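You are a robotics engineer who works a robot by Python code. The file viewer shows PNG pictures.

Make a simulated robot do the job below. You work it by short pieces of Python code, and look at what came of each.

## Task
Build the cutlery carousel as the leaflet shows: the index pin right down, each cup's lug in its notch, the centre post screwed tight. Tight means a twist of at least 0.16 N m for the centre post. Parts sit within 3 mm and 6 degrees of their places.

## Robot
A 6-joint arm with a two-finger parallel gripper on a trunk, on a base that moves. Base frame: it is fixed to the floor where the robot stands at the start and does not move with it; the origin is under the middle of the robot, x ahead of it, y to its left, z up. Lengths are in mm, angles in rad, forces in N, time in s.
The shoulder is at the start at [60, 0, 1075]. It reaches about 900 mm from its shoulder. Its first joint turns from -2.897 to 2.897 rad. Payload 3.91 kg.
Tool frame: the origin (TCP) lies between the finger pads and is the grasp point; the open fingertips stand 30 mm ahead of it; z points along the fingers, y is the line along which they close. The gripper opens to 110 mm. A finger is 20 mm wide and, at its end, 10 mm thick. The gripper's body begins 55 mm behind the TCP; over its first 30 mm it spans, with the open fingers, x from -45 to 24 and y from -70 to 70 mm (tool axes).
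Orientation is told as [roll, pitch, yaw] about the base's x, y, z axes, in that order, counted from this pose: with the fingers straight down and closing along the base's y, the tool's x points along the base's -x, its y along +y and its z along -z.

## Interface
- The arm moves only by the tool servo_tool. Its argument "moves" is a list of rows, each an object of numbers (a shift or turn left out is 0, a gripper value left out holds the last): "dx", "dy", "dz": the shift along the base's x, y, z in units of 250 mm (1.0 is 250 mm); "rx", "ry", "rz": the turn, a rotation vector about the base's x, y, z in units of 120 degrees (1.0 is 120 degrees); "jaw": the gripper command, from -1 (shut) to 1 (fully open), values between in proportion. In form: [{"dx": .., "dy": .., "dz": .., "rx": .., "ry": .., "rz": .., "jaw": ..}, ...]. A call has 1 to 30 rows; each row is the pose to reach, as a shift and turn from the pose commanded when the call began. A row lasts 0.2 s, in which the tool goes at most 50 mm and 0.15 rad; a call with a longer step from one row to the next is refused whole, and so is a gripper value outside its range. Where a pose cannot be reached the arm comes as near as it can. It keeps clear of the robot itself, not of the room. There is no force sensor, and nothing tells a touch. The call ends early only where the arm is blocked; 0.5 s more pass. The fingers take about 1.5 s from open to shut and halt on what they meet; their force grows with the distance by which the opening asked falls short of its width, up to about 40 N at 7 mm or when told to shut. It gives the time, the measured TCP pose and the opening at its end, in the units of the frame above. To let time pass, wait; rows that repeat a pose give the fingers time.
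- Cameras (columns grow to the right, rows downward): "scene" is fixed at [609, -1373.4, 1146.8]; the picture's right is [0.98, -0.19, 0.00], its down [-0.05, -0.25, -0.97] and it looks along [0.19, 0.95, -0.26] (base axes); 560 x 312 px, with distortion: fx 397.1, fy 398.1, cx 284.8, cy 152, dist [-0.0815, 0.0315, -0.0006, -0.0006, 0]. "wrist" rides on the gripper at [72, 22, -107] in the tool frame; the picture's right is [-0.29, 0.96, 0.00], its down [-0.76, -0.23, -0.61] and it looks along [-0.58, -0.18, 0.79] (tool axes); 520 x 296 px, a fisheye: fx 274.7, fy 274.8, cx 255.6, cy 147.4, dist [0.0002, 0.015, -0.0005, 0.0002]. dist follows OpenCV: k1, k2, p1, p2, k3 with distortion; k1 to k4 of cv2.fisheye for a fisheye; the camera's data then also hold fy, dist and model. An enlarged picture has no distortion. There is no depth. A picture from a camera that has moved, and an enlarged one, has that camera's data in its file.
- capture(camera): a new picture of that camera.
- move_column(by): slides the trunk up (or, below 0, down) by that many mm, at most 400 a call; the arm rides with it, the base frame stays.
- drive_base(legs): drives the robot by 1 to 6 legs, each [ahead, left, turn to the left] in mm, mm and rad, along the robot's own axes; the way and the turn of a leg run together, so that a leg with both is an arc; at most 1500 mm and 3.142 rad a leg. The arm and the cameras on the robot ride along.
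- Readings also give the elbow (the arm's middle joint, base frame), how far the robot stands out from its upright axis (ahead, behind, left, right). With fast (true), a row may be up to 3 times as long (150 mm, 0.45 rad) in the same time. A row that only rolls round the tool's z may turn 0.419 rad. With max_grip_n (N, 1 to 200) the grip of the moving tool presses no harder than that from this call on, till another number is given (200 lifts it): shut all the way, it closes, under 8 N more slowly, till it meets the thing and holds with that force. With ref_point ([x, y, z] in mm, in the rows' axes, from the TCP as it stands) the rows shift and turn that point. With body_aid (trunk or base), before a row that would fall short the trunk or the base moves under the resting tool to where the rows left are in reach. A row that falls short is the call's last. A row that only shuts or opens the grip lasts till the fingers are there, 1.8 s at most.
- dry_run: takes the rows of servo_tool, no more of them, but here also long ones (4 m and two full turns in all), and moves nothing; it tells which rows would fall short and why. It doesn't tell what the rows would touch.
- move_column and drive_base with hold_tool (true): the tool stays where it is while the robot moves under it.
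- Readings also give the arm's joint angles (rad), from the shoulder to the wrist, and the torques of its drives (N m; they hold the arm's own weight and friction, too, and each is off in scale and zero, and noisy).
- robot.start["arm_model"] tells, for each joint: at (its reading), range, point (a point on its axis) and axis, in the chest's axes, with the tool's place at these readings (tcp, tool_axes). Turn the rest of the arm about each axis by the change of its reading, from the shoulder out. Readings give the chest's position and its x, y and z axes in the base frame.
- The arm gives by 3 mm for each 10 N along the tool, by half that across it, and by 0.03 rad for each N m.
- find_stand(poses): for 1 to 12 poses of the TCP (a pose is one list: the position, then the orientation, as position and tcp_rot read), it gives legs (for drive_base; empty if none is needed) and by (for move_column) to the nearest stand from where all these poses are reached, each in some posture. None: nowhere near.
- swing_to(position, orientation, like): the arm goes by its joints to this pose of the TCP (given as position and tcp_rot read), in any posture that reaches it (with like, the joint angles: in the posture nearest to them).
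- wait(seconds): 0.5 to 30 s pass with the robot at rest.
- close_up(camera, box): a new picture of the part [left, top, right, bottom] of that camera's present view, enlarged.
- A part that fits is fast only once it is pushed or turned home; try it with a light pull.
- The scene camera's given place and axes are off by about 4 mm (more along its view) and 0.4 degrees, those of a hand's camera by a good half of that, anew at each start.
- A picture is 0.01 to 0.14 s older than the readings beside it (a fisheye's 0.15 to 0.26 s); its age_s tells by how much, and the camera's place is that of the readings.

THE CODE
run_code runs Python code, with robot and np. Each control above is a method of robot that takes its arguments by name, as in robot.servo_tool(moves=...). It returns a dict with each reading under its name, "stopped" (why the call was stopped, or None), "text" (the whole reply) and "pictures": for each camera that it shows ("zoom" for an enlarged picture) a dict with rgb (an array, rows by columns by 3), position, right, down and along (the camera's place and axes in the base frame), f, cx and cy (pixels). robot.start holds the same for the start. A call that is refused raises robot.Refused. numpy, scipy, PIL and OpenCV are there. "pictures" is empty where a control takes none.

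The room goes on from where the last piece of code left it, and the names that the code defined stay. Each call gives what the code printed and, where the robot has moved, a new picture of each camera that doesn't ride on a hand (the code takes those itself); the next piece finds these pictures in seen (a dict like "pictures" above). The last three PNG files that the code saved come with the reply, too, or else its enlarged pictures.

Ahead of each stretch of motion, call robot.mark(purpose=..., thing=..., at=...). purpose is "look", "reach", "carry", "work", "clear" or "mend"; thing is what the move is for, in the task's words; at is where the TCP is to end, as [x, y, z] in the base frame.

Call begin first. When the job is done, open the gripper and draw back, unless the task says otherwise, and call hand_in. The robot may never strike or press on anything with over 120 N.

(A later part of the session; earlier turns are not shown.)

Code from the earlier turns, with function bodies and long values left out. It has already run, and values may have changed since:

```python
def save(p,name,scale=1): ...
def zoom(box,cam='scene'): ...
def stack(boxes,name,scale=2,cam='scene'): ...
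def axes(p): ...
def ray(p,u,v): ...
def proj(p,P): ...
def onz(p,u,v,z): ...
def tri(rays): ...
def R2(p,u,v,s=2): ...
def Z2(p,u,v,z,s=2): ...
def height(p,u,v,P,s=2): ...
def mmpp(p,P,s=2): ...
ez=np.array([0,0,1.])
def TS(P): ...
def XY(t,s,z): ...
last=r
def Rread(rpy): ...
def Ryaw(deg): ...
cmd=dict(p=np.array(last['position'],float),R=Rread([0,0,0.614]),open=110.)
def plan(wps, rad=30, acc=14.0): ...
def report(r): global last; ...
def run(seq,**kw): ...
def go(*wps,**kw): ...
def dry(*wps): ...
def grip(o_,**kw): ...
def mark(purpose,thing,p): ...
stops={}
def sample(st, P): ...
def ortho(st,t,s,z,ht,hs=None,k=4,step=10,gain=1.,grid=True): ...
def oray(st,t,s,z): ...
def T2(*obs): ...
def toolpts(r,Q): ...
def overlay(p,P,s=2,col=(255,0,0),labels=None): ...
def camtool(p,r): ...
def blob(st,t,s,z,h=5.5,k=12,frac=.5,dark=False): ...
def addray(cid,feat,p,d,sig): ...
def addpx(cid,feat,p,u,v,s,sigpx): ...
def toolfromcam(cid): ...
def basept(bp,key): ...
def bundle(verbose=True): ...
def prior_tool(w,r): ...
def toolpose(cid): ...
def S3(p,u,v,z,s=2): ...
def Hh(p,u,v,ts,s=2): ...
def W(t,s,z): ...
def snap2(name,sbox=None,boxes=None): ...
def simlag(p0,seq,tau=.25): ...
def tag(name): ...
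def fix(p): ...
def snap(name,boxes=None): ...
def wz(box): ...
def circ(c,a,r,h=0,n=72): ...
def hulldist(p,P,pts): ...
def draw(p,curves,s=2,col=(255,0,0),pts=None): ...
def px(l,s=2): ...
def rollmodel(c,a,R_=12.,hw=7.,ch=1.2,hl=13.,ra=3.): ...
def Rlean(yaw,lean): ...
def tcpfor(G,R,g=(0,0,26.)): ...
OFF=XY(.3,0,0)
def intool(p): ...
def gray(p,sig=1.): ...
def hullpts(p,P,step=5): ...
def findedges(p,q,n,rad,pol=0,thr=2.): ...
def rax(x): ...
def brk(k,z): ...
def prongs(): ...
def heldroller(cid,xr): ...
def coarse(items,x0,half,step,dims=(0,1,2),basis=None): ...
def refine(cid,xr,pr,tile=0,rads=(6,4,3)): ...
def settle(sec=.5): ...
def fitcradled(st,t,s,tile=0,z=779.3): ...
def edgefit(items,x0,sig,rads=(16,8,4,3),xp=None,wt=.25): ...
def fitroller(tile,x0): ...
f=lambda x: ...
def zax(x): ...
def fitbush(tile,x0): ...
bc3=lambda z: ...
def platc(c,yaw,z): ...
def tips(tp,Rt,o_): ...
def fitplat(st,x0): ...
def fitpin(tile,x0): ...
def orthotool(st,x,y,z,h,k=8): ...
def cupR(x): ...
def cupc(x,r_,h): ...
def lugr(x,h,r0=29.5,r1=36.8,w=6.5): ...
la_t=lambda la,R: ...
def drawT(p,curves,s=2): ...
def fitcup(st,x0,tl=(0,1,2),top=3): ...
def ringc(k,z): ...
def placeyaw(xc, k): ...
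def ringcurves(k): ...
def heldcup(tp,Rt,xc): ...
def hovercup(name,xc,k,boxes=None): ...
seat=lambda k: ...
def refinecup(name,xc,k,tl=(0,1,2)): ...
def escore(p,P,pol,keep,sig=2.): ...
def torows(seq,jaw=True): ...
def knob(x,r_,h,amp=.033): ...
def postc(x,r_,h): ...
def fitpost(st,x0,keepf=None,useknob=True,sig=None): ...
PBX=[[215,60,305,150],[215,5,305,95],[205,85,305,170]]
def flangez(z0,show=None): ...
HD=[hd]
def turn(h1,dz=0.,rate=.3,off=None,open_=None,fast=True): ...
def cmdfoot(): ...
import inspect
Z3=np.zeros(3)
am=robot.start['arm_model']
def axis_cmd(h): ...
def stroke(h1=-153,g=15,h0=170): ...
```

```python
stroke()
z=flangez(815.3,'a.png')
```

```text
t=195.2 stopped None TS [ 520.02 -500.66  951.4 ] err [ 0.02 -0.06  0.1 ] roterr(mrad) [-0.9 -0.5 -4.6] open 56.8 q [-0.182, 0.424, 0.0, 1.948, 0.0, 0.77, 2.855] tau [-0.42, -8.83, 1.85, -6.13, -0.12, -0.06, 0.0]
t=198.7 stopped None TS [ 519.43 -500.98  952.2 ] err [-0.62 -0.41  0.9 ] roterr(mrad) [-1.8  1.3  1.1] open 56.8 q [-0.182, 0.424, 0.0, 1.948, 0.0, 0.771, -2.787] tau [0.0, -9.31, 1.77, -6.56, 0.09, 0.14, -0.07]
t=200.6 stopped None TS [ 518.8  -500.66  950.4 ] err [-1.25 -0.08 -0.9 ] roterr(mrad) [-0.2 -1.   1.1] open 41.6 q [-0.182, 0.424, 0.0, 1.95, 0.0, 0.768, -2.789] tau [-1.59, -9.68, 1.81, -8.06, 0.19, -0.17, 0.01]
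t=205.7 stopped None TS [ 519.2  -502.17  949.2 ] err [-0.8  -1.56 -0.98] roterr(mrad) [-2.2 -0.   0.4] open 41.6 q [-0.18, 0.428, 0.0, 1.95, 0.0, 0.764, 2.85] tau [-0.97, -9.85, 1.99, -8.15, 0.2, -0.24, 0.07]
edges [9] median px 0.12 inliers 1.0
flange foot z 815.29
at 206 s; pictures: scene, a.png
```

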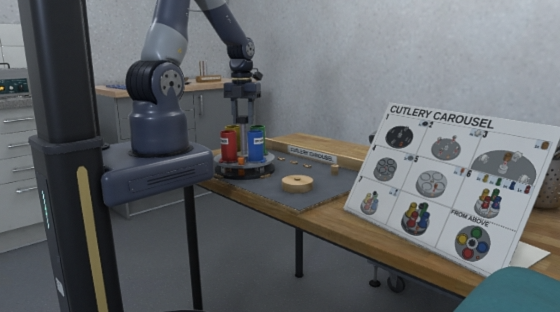

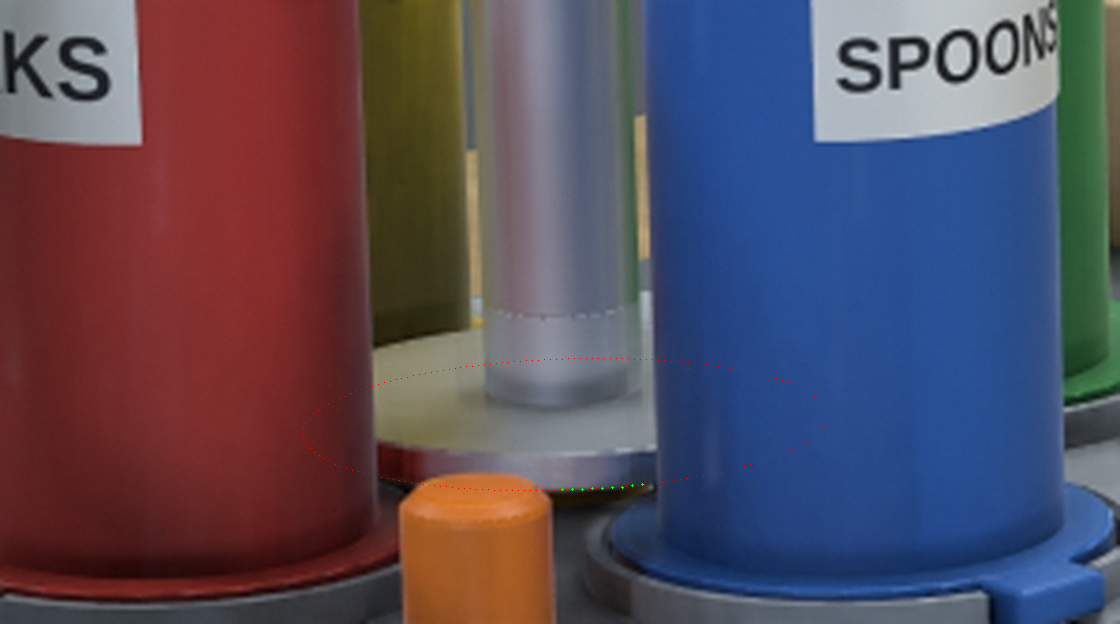

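```python
def feel(g=12,hs=(90,10,-70,-153),h0=170):
    mark('work','centre post',cmd['p']+[0,0,-1.1])
    grip(56,max_grip_n=40)
    turn(h0,off=Z3,rate=.41)
    grip(0,max_grip_n=g)
    global kst0
    kst0=snap2('k%d'%len(stops),boxes=PBX)
    for h in hs:
        r=turn(h,dz=-1.25*(HD[0]-h)/360,off=Z3)
        if abs(r['joint torques'][-1])>.15 or r['stopped']: break
feel()
print(HD)
z=flangez(814.3,'a.png')
save(zoom([205,120,277,183]),'b.png',1)
```

```text
t=206.2 stopped None TS [ 519.51 -501.04  951.3 ] err [-0.49 -0.43  1.12] roterr(mrad) [-0.5  3.1 -4.6] open 56.3 q [-0.182, 0.428, 0.0, 1.948, 0.0, 0.768, 2.855] tau [-0.64, -9.15, 2.24, -6.75, -0.16, 0.06, -0.06]
t=209.9 stopped None TS [ 519.05 -501.69  951.  ] err [-1.   -1.12  0.82] roterr(mrad) [ 3.1 -5.6  1.1] open 56.3 q [-0.182, 0.424, 0.0, 1.953, 0.0, 0.761, -2.789] tau [-0.36, -9.38, 2.16, -6.57, 0.01, -0.04, 0.0]
t=211.2 stopped None TS [ 519.35 -501.78  950.6 ] err [-0.7  -1.21  0.42] roterr(mrad) [-2.1 -0.6  1.1] open 41.4 q [-0.183, 0.426, 0.0, 1.95, -0.003, 0.764, -2.784] tau [-1.59, -9.85, 2.0, -7.51, 0.14, -0.1, 0.04]
t=212.8 stopped None TS [ 520.07 -500.94  949.6 ] err [ 0.56 -0.02 -0.3 ] roterr(mrad) [-3.   3.  -0.8] open 41.3 q [-0.182, 0.429, 0.0, 1.948, -0.002, 0.766, -1.389] tau [-0.3, -8.46, 2.14, -5.11, -0.23, 0.3, 0.03]
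t=214.3 stopped None TS [ 518.81 -500.3   949.1 ] err [-0.16  0.97 -0.52] roterr(mrad) [-0.4  2.   6.5] open 41.6 q [-0.18, 0.426, 0.0, 1.953, 0.0, 0.763, -0.003] tau [0.17, -9.04, 1.75, -6.2, 0.21, 0.14, 0.24]
[10]
edges [9] median px 0.23 inliers 1.0
flange foot z 814.74
at 214 s; pictures: scene, a.png, b.png
```

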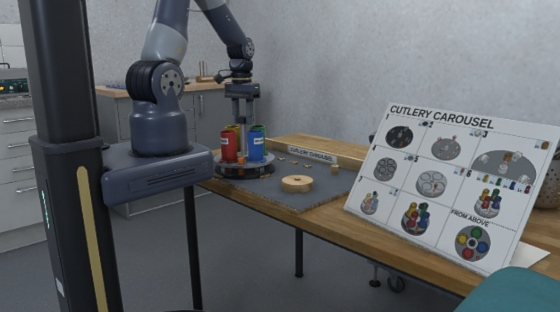

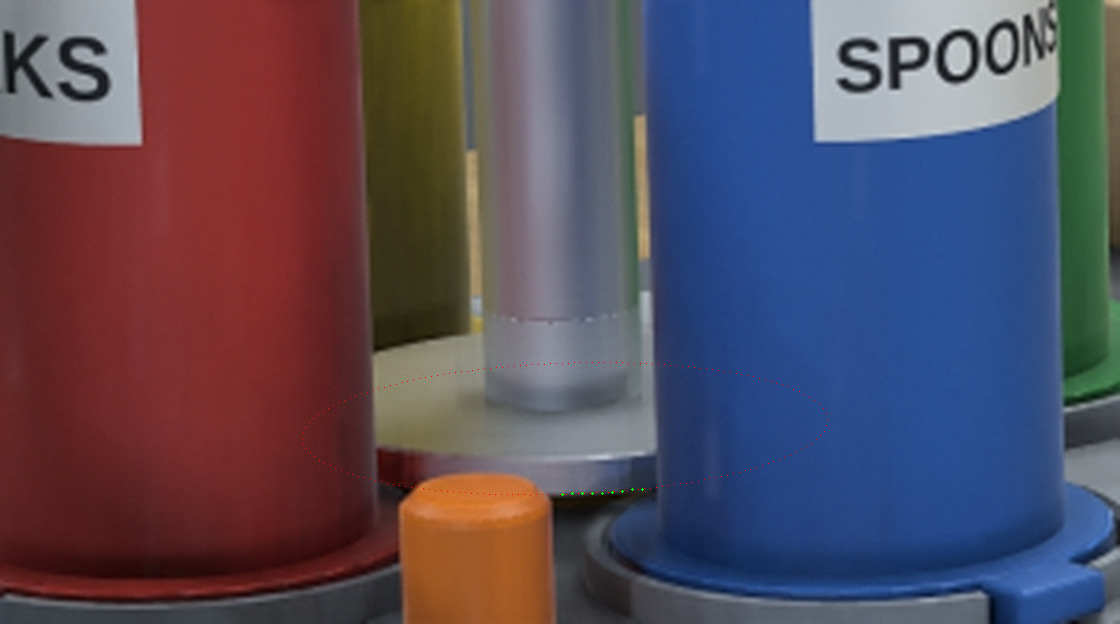

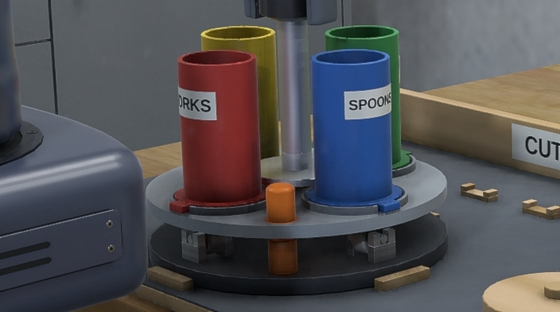

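```python
ts=[]
for i in range(10):
    r=robot.capture(camera='scene'); 
    if 'joint torques' in r: ts.append(r['joint torques'][-1])
print(ts)
kst1=snap2('k%d'%len(stops),boxes=PBX)
from PIL import Image
a=np.hstack([kst0['tiles'][0]['rgb'],kst1['tiles'][0]['rgb']]); Image.fromarray(a.astype('uint8')).save('a.png')
a=np.hstack([kst0['tiles'][2]['rgb'],kst1['tiles'][2]['rgb']]); Image.fromarray(a.astype('uint8')).save('b.png')
a=np.hstack([kst0['w']['rgb'],kst1['w']['rgb']]); Image.fromarray(a.astype('uint8')).resize((a.shape[1]*3//2,a.shape[0]*3//2),Image.LANCZOS).save('c.png')
```

```text
[]
at 214 s; pictures: a.png, b.png, c.png
```

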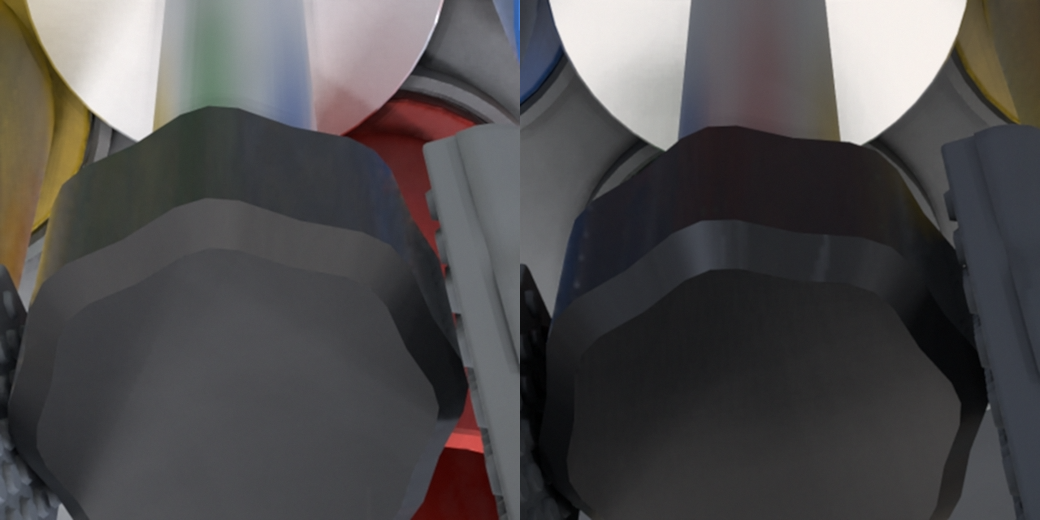

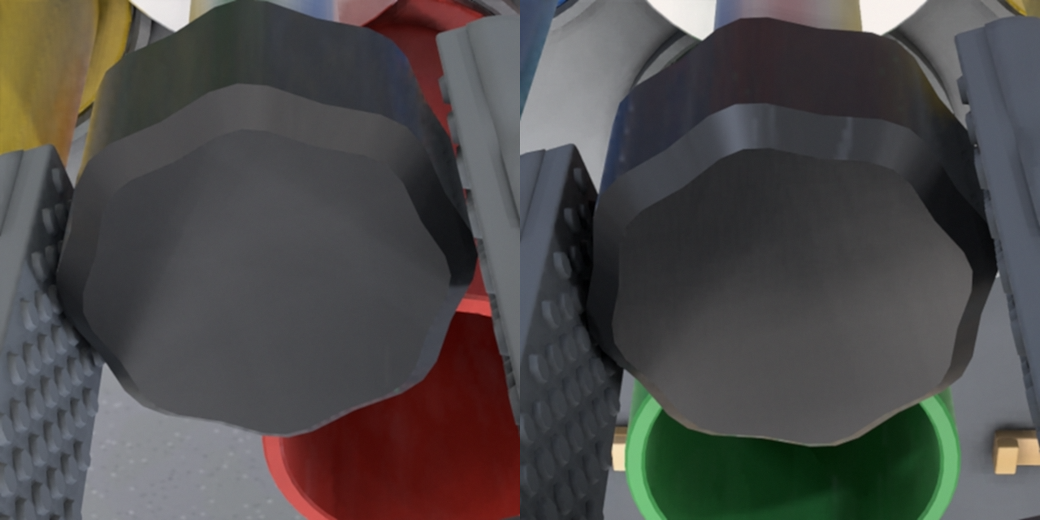

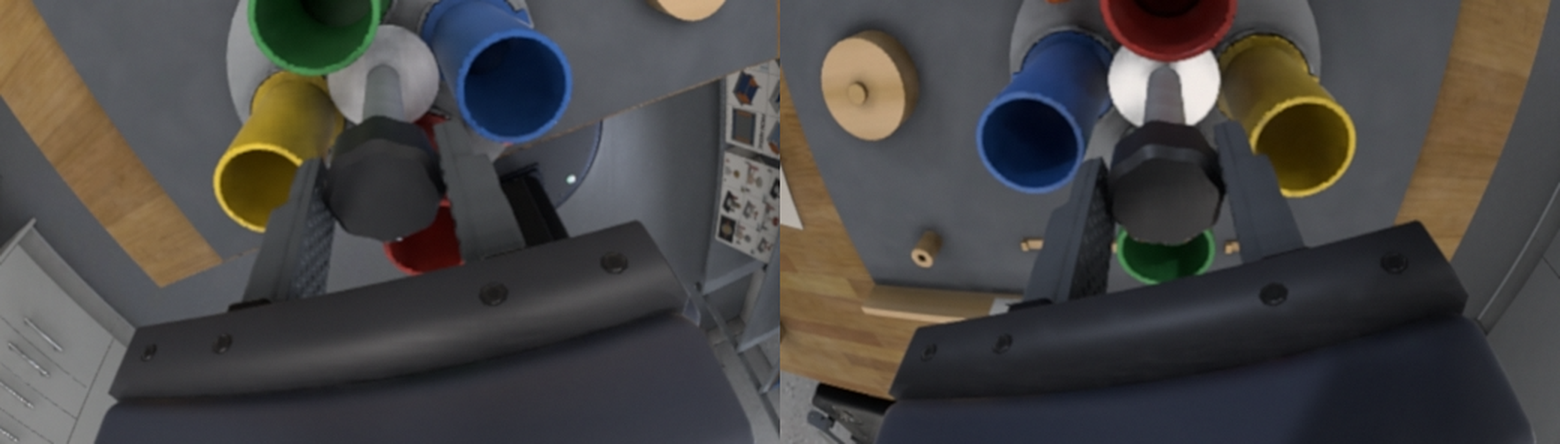

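```python
mark('work','centre post',cmd['p'])
r=turn(HD[0]-12,off=Z3,rate=.06,fast=False) if False else None
# firmer grip and a small further turn in one call
h0=HD[0]; hs=[h0,h0,h0-3,h0-6,h0-9,h0-12]
seq=[(axis_cmd(h)+ez*cmd['p'][2],Ryaw(h),0.) for h in hs]
r=run(seq,max_grip_n=22); HD[0]=hs[-1]
kst2=snap2('k%d'%len(stops),boxes=PBX)
a=np.hstack([kst1['tiles'][2]['rgb'],kst2['tiles'][2]['rgb']]); Image.fromarray(a.astype('uint8')).save('a.png')
z=flangez(814.7)
save(zoom([205,120,277,183]),'b.png',1)
```

```text
t=215.7 stopped None TS [ 518.68 -499.96  949.  ] err [-0.28  1.31 -0.62] roterr(mrad) [ 0.1  5.  13.9] open 41.6 q [-0.18, 0.428, 0.0, 1.951, 0.002, 0.766, 0.199] tau [-0.25, -9.01, 2.16, -6.41, 0.03, 0.11, 0.23]
edges [9] median px 0.11 inliers 1.0
flange foot z 814.74
at 216 s; pictures: scene, a.png, b.png
```

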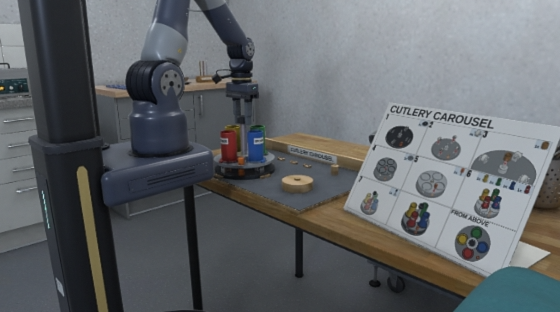

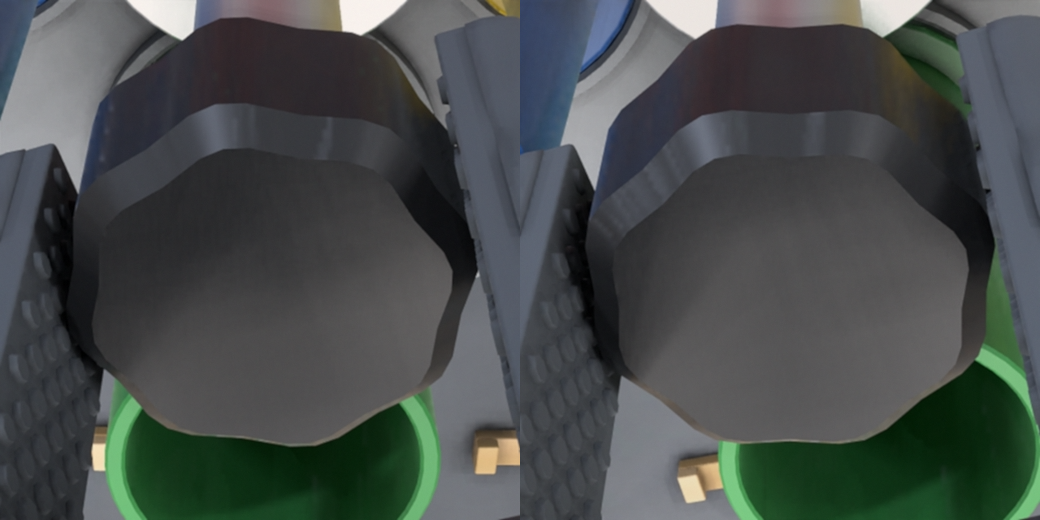

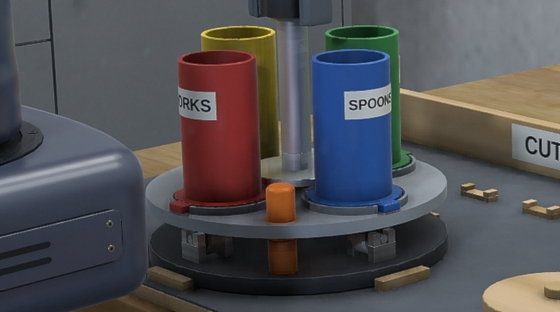

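```python
r=grip(0,max_grip_n=35)
r=turn(HD[0]-8,off=Z3,rate=.05,fast=False)
kst3=snap2('k%d'%len(stops),boxes=PBX)
a=np.hstack([kst2['tiles'][2]['rgb'],kst3['tiles'][2]['rgb']]); Image.fromarray(a.astype('uint8')).save('a.png')
z=flangez(814.7)
save(zoom([205,120,277,183]),'b.png',1)
```

```text
t=216.1 stopped None TS [ 518.74 -499.88  949.  ] err [-0.22  1.39 -0.62] roterr(mrad) [ 1.2  6.  10.9] open 41.0 q [-0.18, 0.429, 0.0, 1.95, 0.002, 0.768, 0.201] tau [0.19, -9.04, 2.11, -7.38, -0.04, -0.29, 0.23]
t=217.2 stopped None TS [ 518.93 -499.77  949.1 ] err [-0.04  1.49 -0.52] roterr(mrad) [-1.1 -0.8 27.5] open 41.1 q [-0.182, 0.426, 0.0, 1.955, 0.0, 0.759, 0.328] tau [0.69, -9.23, 2.12, -5.85, 0.63, 0.03, 0.57]
edges [9] median px 0.14 inliers 1.0
flange foot z 814.74
at 217 s; pictures: scene, a.png, b.png
```

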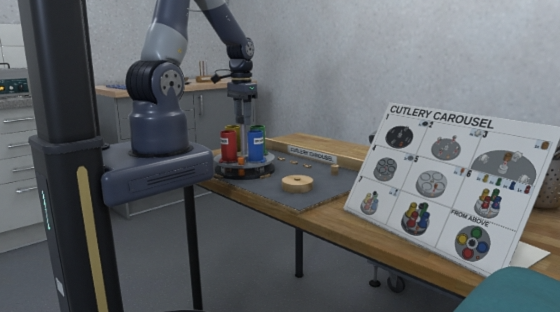

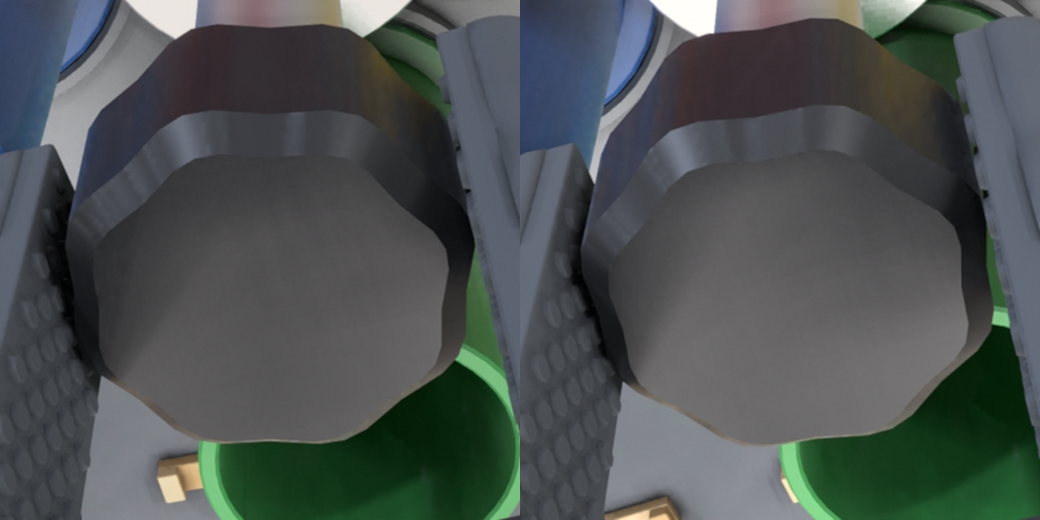

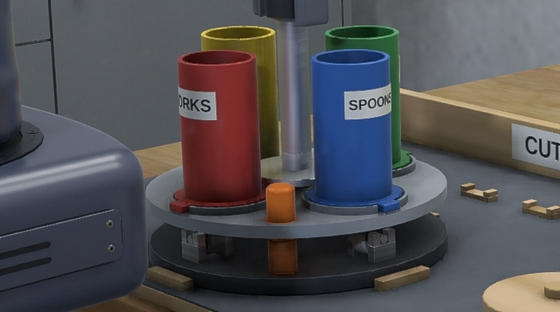

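```python
pe=cmd['p']+np.array([0,0,130.])
mark('clear','centre post',pe)
grip(62,max_grip_n=40)
go(dict(p=pe,open=100))
settle()
save(zoom([205,120,277,183]),'a.png',2)
w=robot.capture(camera='wrist')['pictures']['wrist']; save(w,'b.png',2)
```

```text
t=217.7 stopped None TS [ 518.62 -500.04  948.8 ] err [-0.35  1.22 -0.82] roterr(mrad) [-0.3 -2.   1.5] open 62.2 q [-0.182, 0.426, 0.0, 1.955, -0.002, 0.759, 0.354] tau [-0.79, -8.72, 1.85, -6.41, -0.18, 0.05, 0.05]
t=219.4 stopped None TS [ 517.11 -503.75 1079.9 ] err [-1.86 -2.48  0.28] roterr(mrad) [5.6 3.1 0.5] open 99.8 q [-0.175, 0.171, 0.0, 1.784, 0.005, 1.185, 0.347] tau [-1.17, -6.85, 1.77, -9.11, -0.09, 0.08, 0.07]
t=219.9 stopped None TS [ 516.75 -503.38 1079.4 ] err [-2.21 -2.11 -0.22] roterr(mrad) [5.6 3.1 0.5] open 99.8 q [-0.176, 0.171, 0.0, 1.785, 0.005, 1.185, 0.347] tau [-0.4, -7.19, 1.84, -9.09, -0.09, 0.03, -0.03]
at 220 s; pictures: scene, a.png, b.png
```

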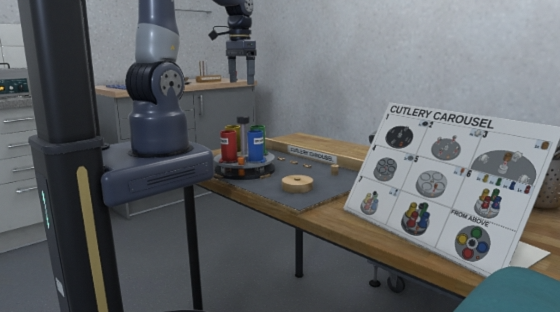

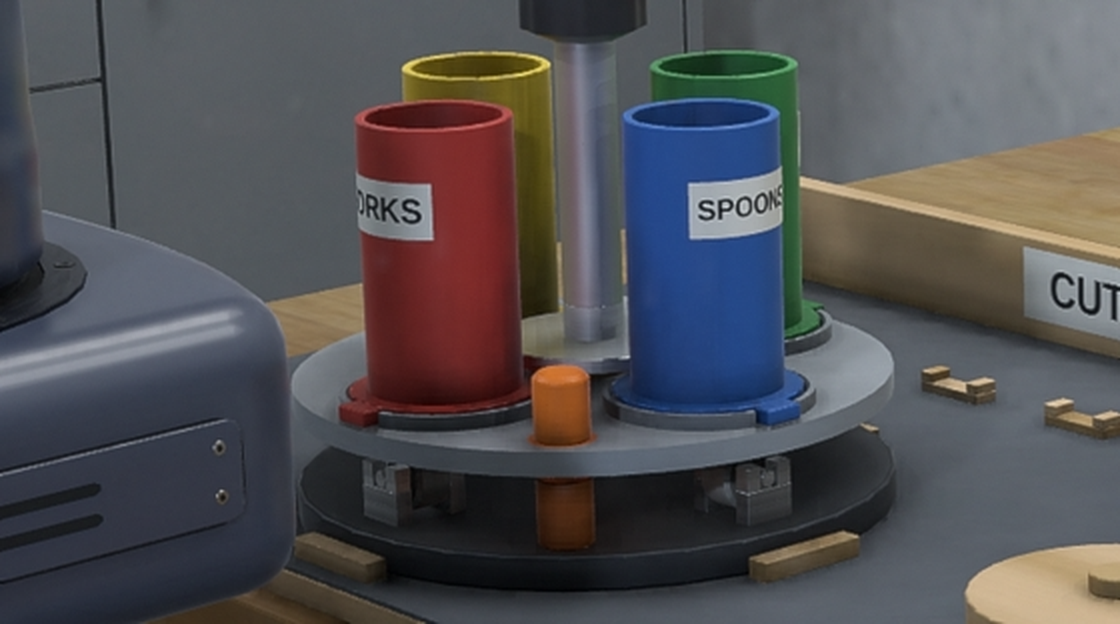

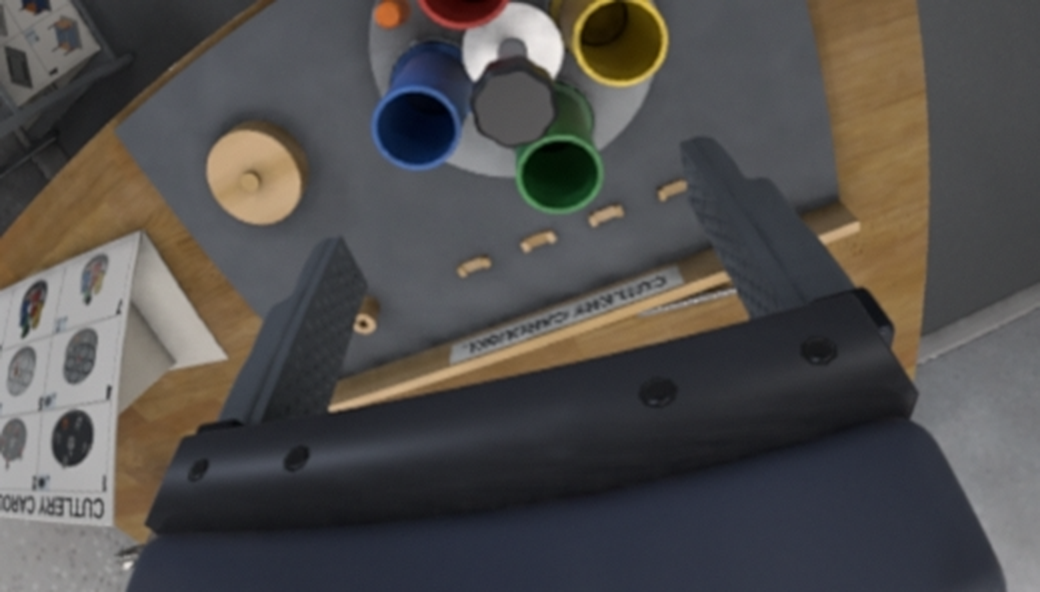

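```python
z=flangez(814.7)
save(zoom([350,160,530,275]),'a.png',2)
save(zoom([210,150,277,182]),'b.png',2)
save(zoom([175,0,345,110],'wrist'),'c.png',2)
```

```text
edges [9] median px 0.13 inliers 1.0
flange foot z 814.75
at 220 s; pictures: a.png, b.png, c.png
```

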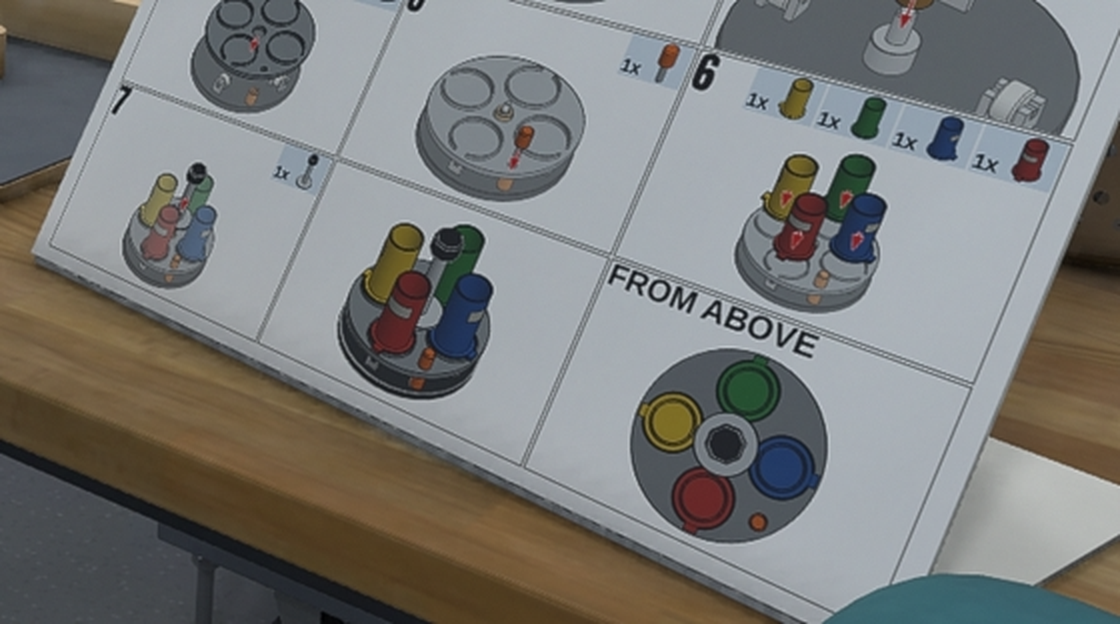

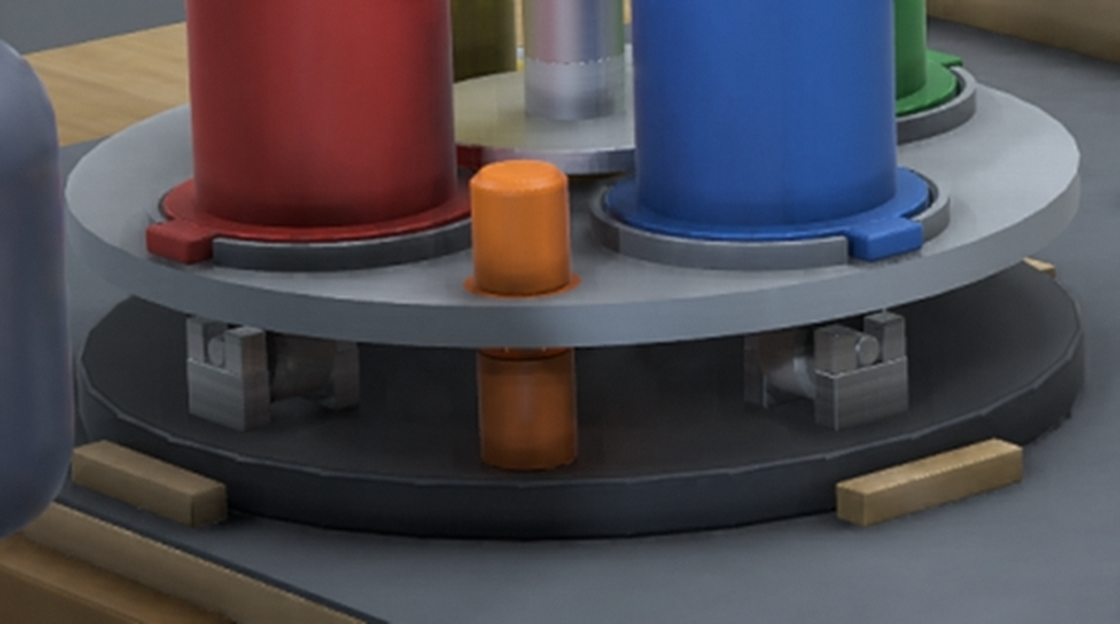

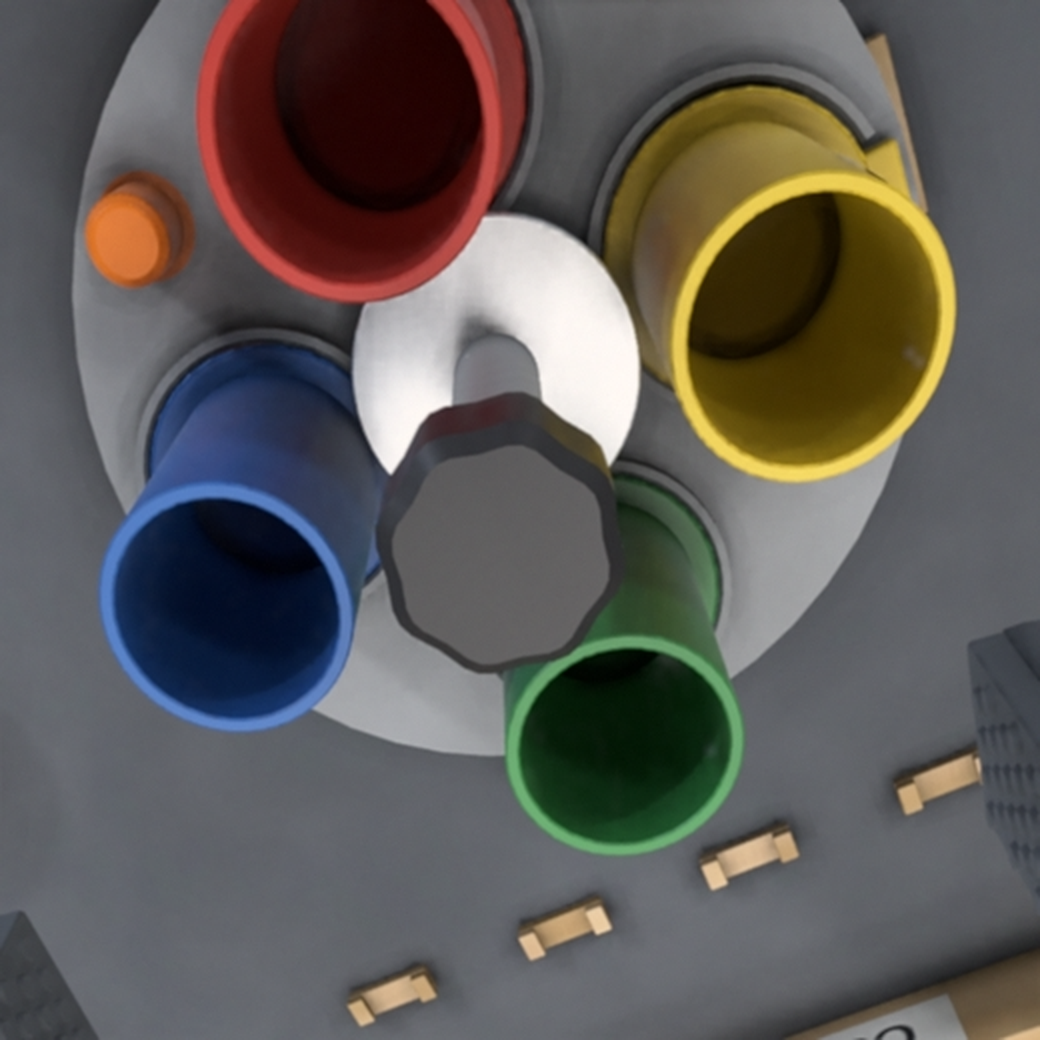

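Request:
hand_in()

```text
Handed in.
```

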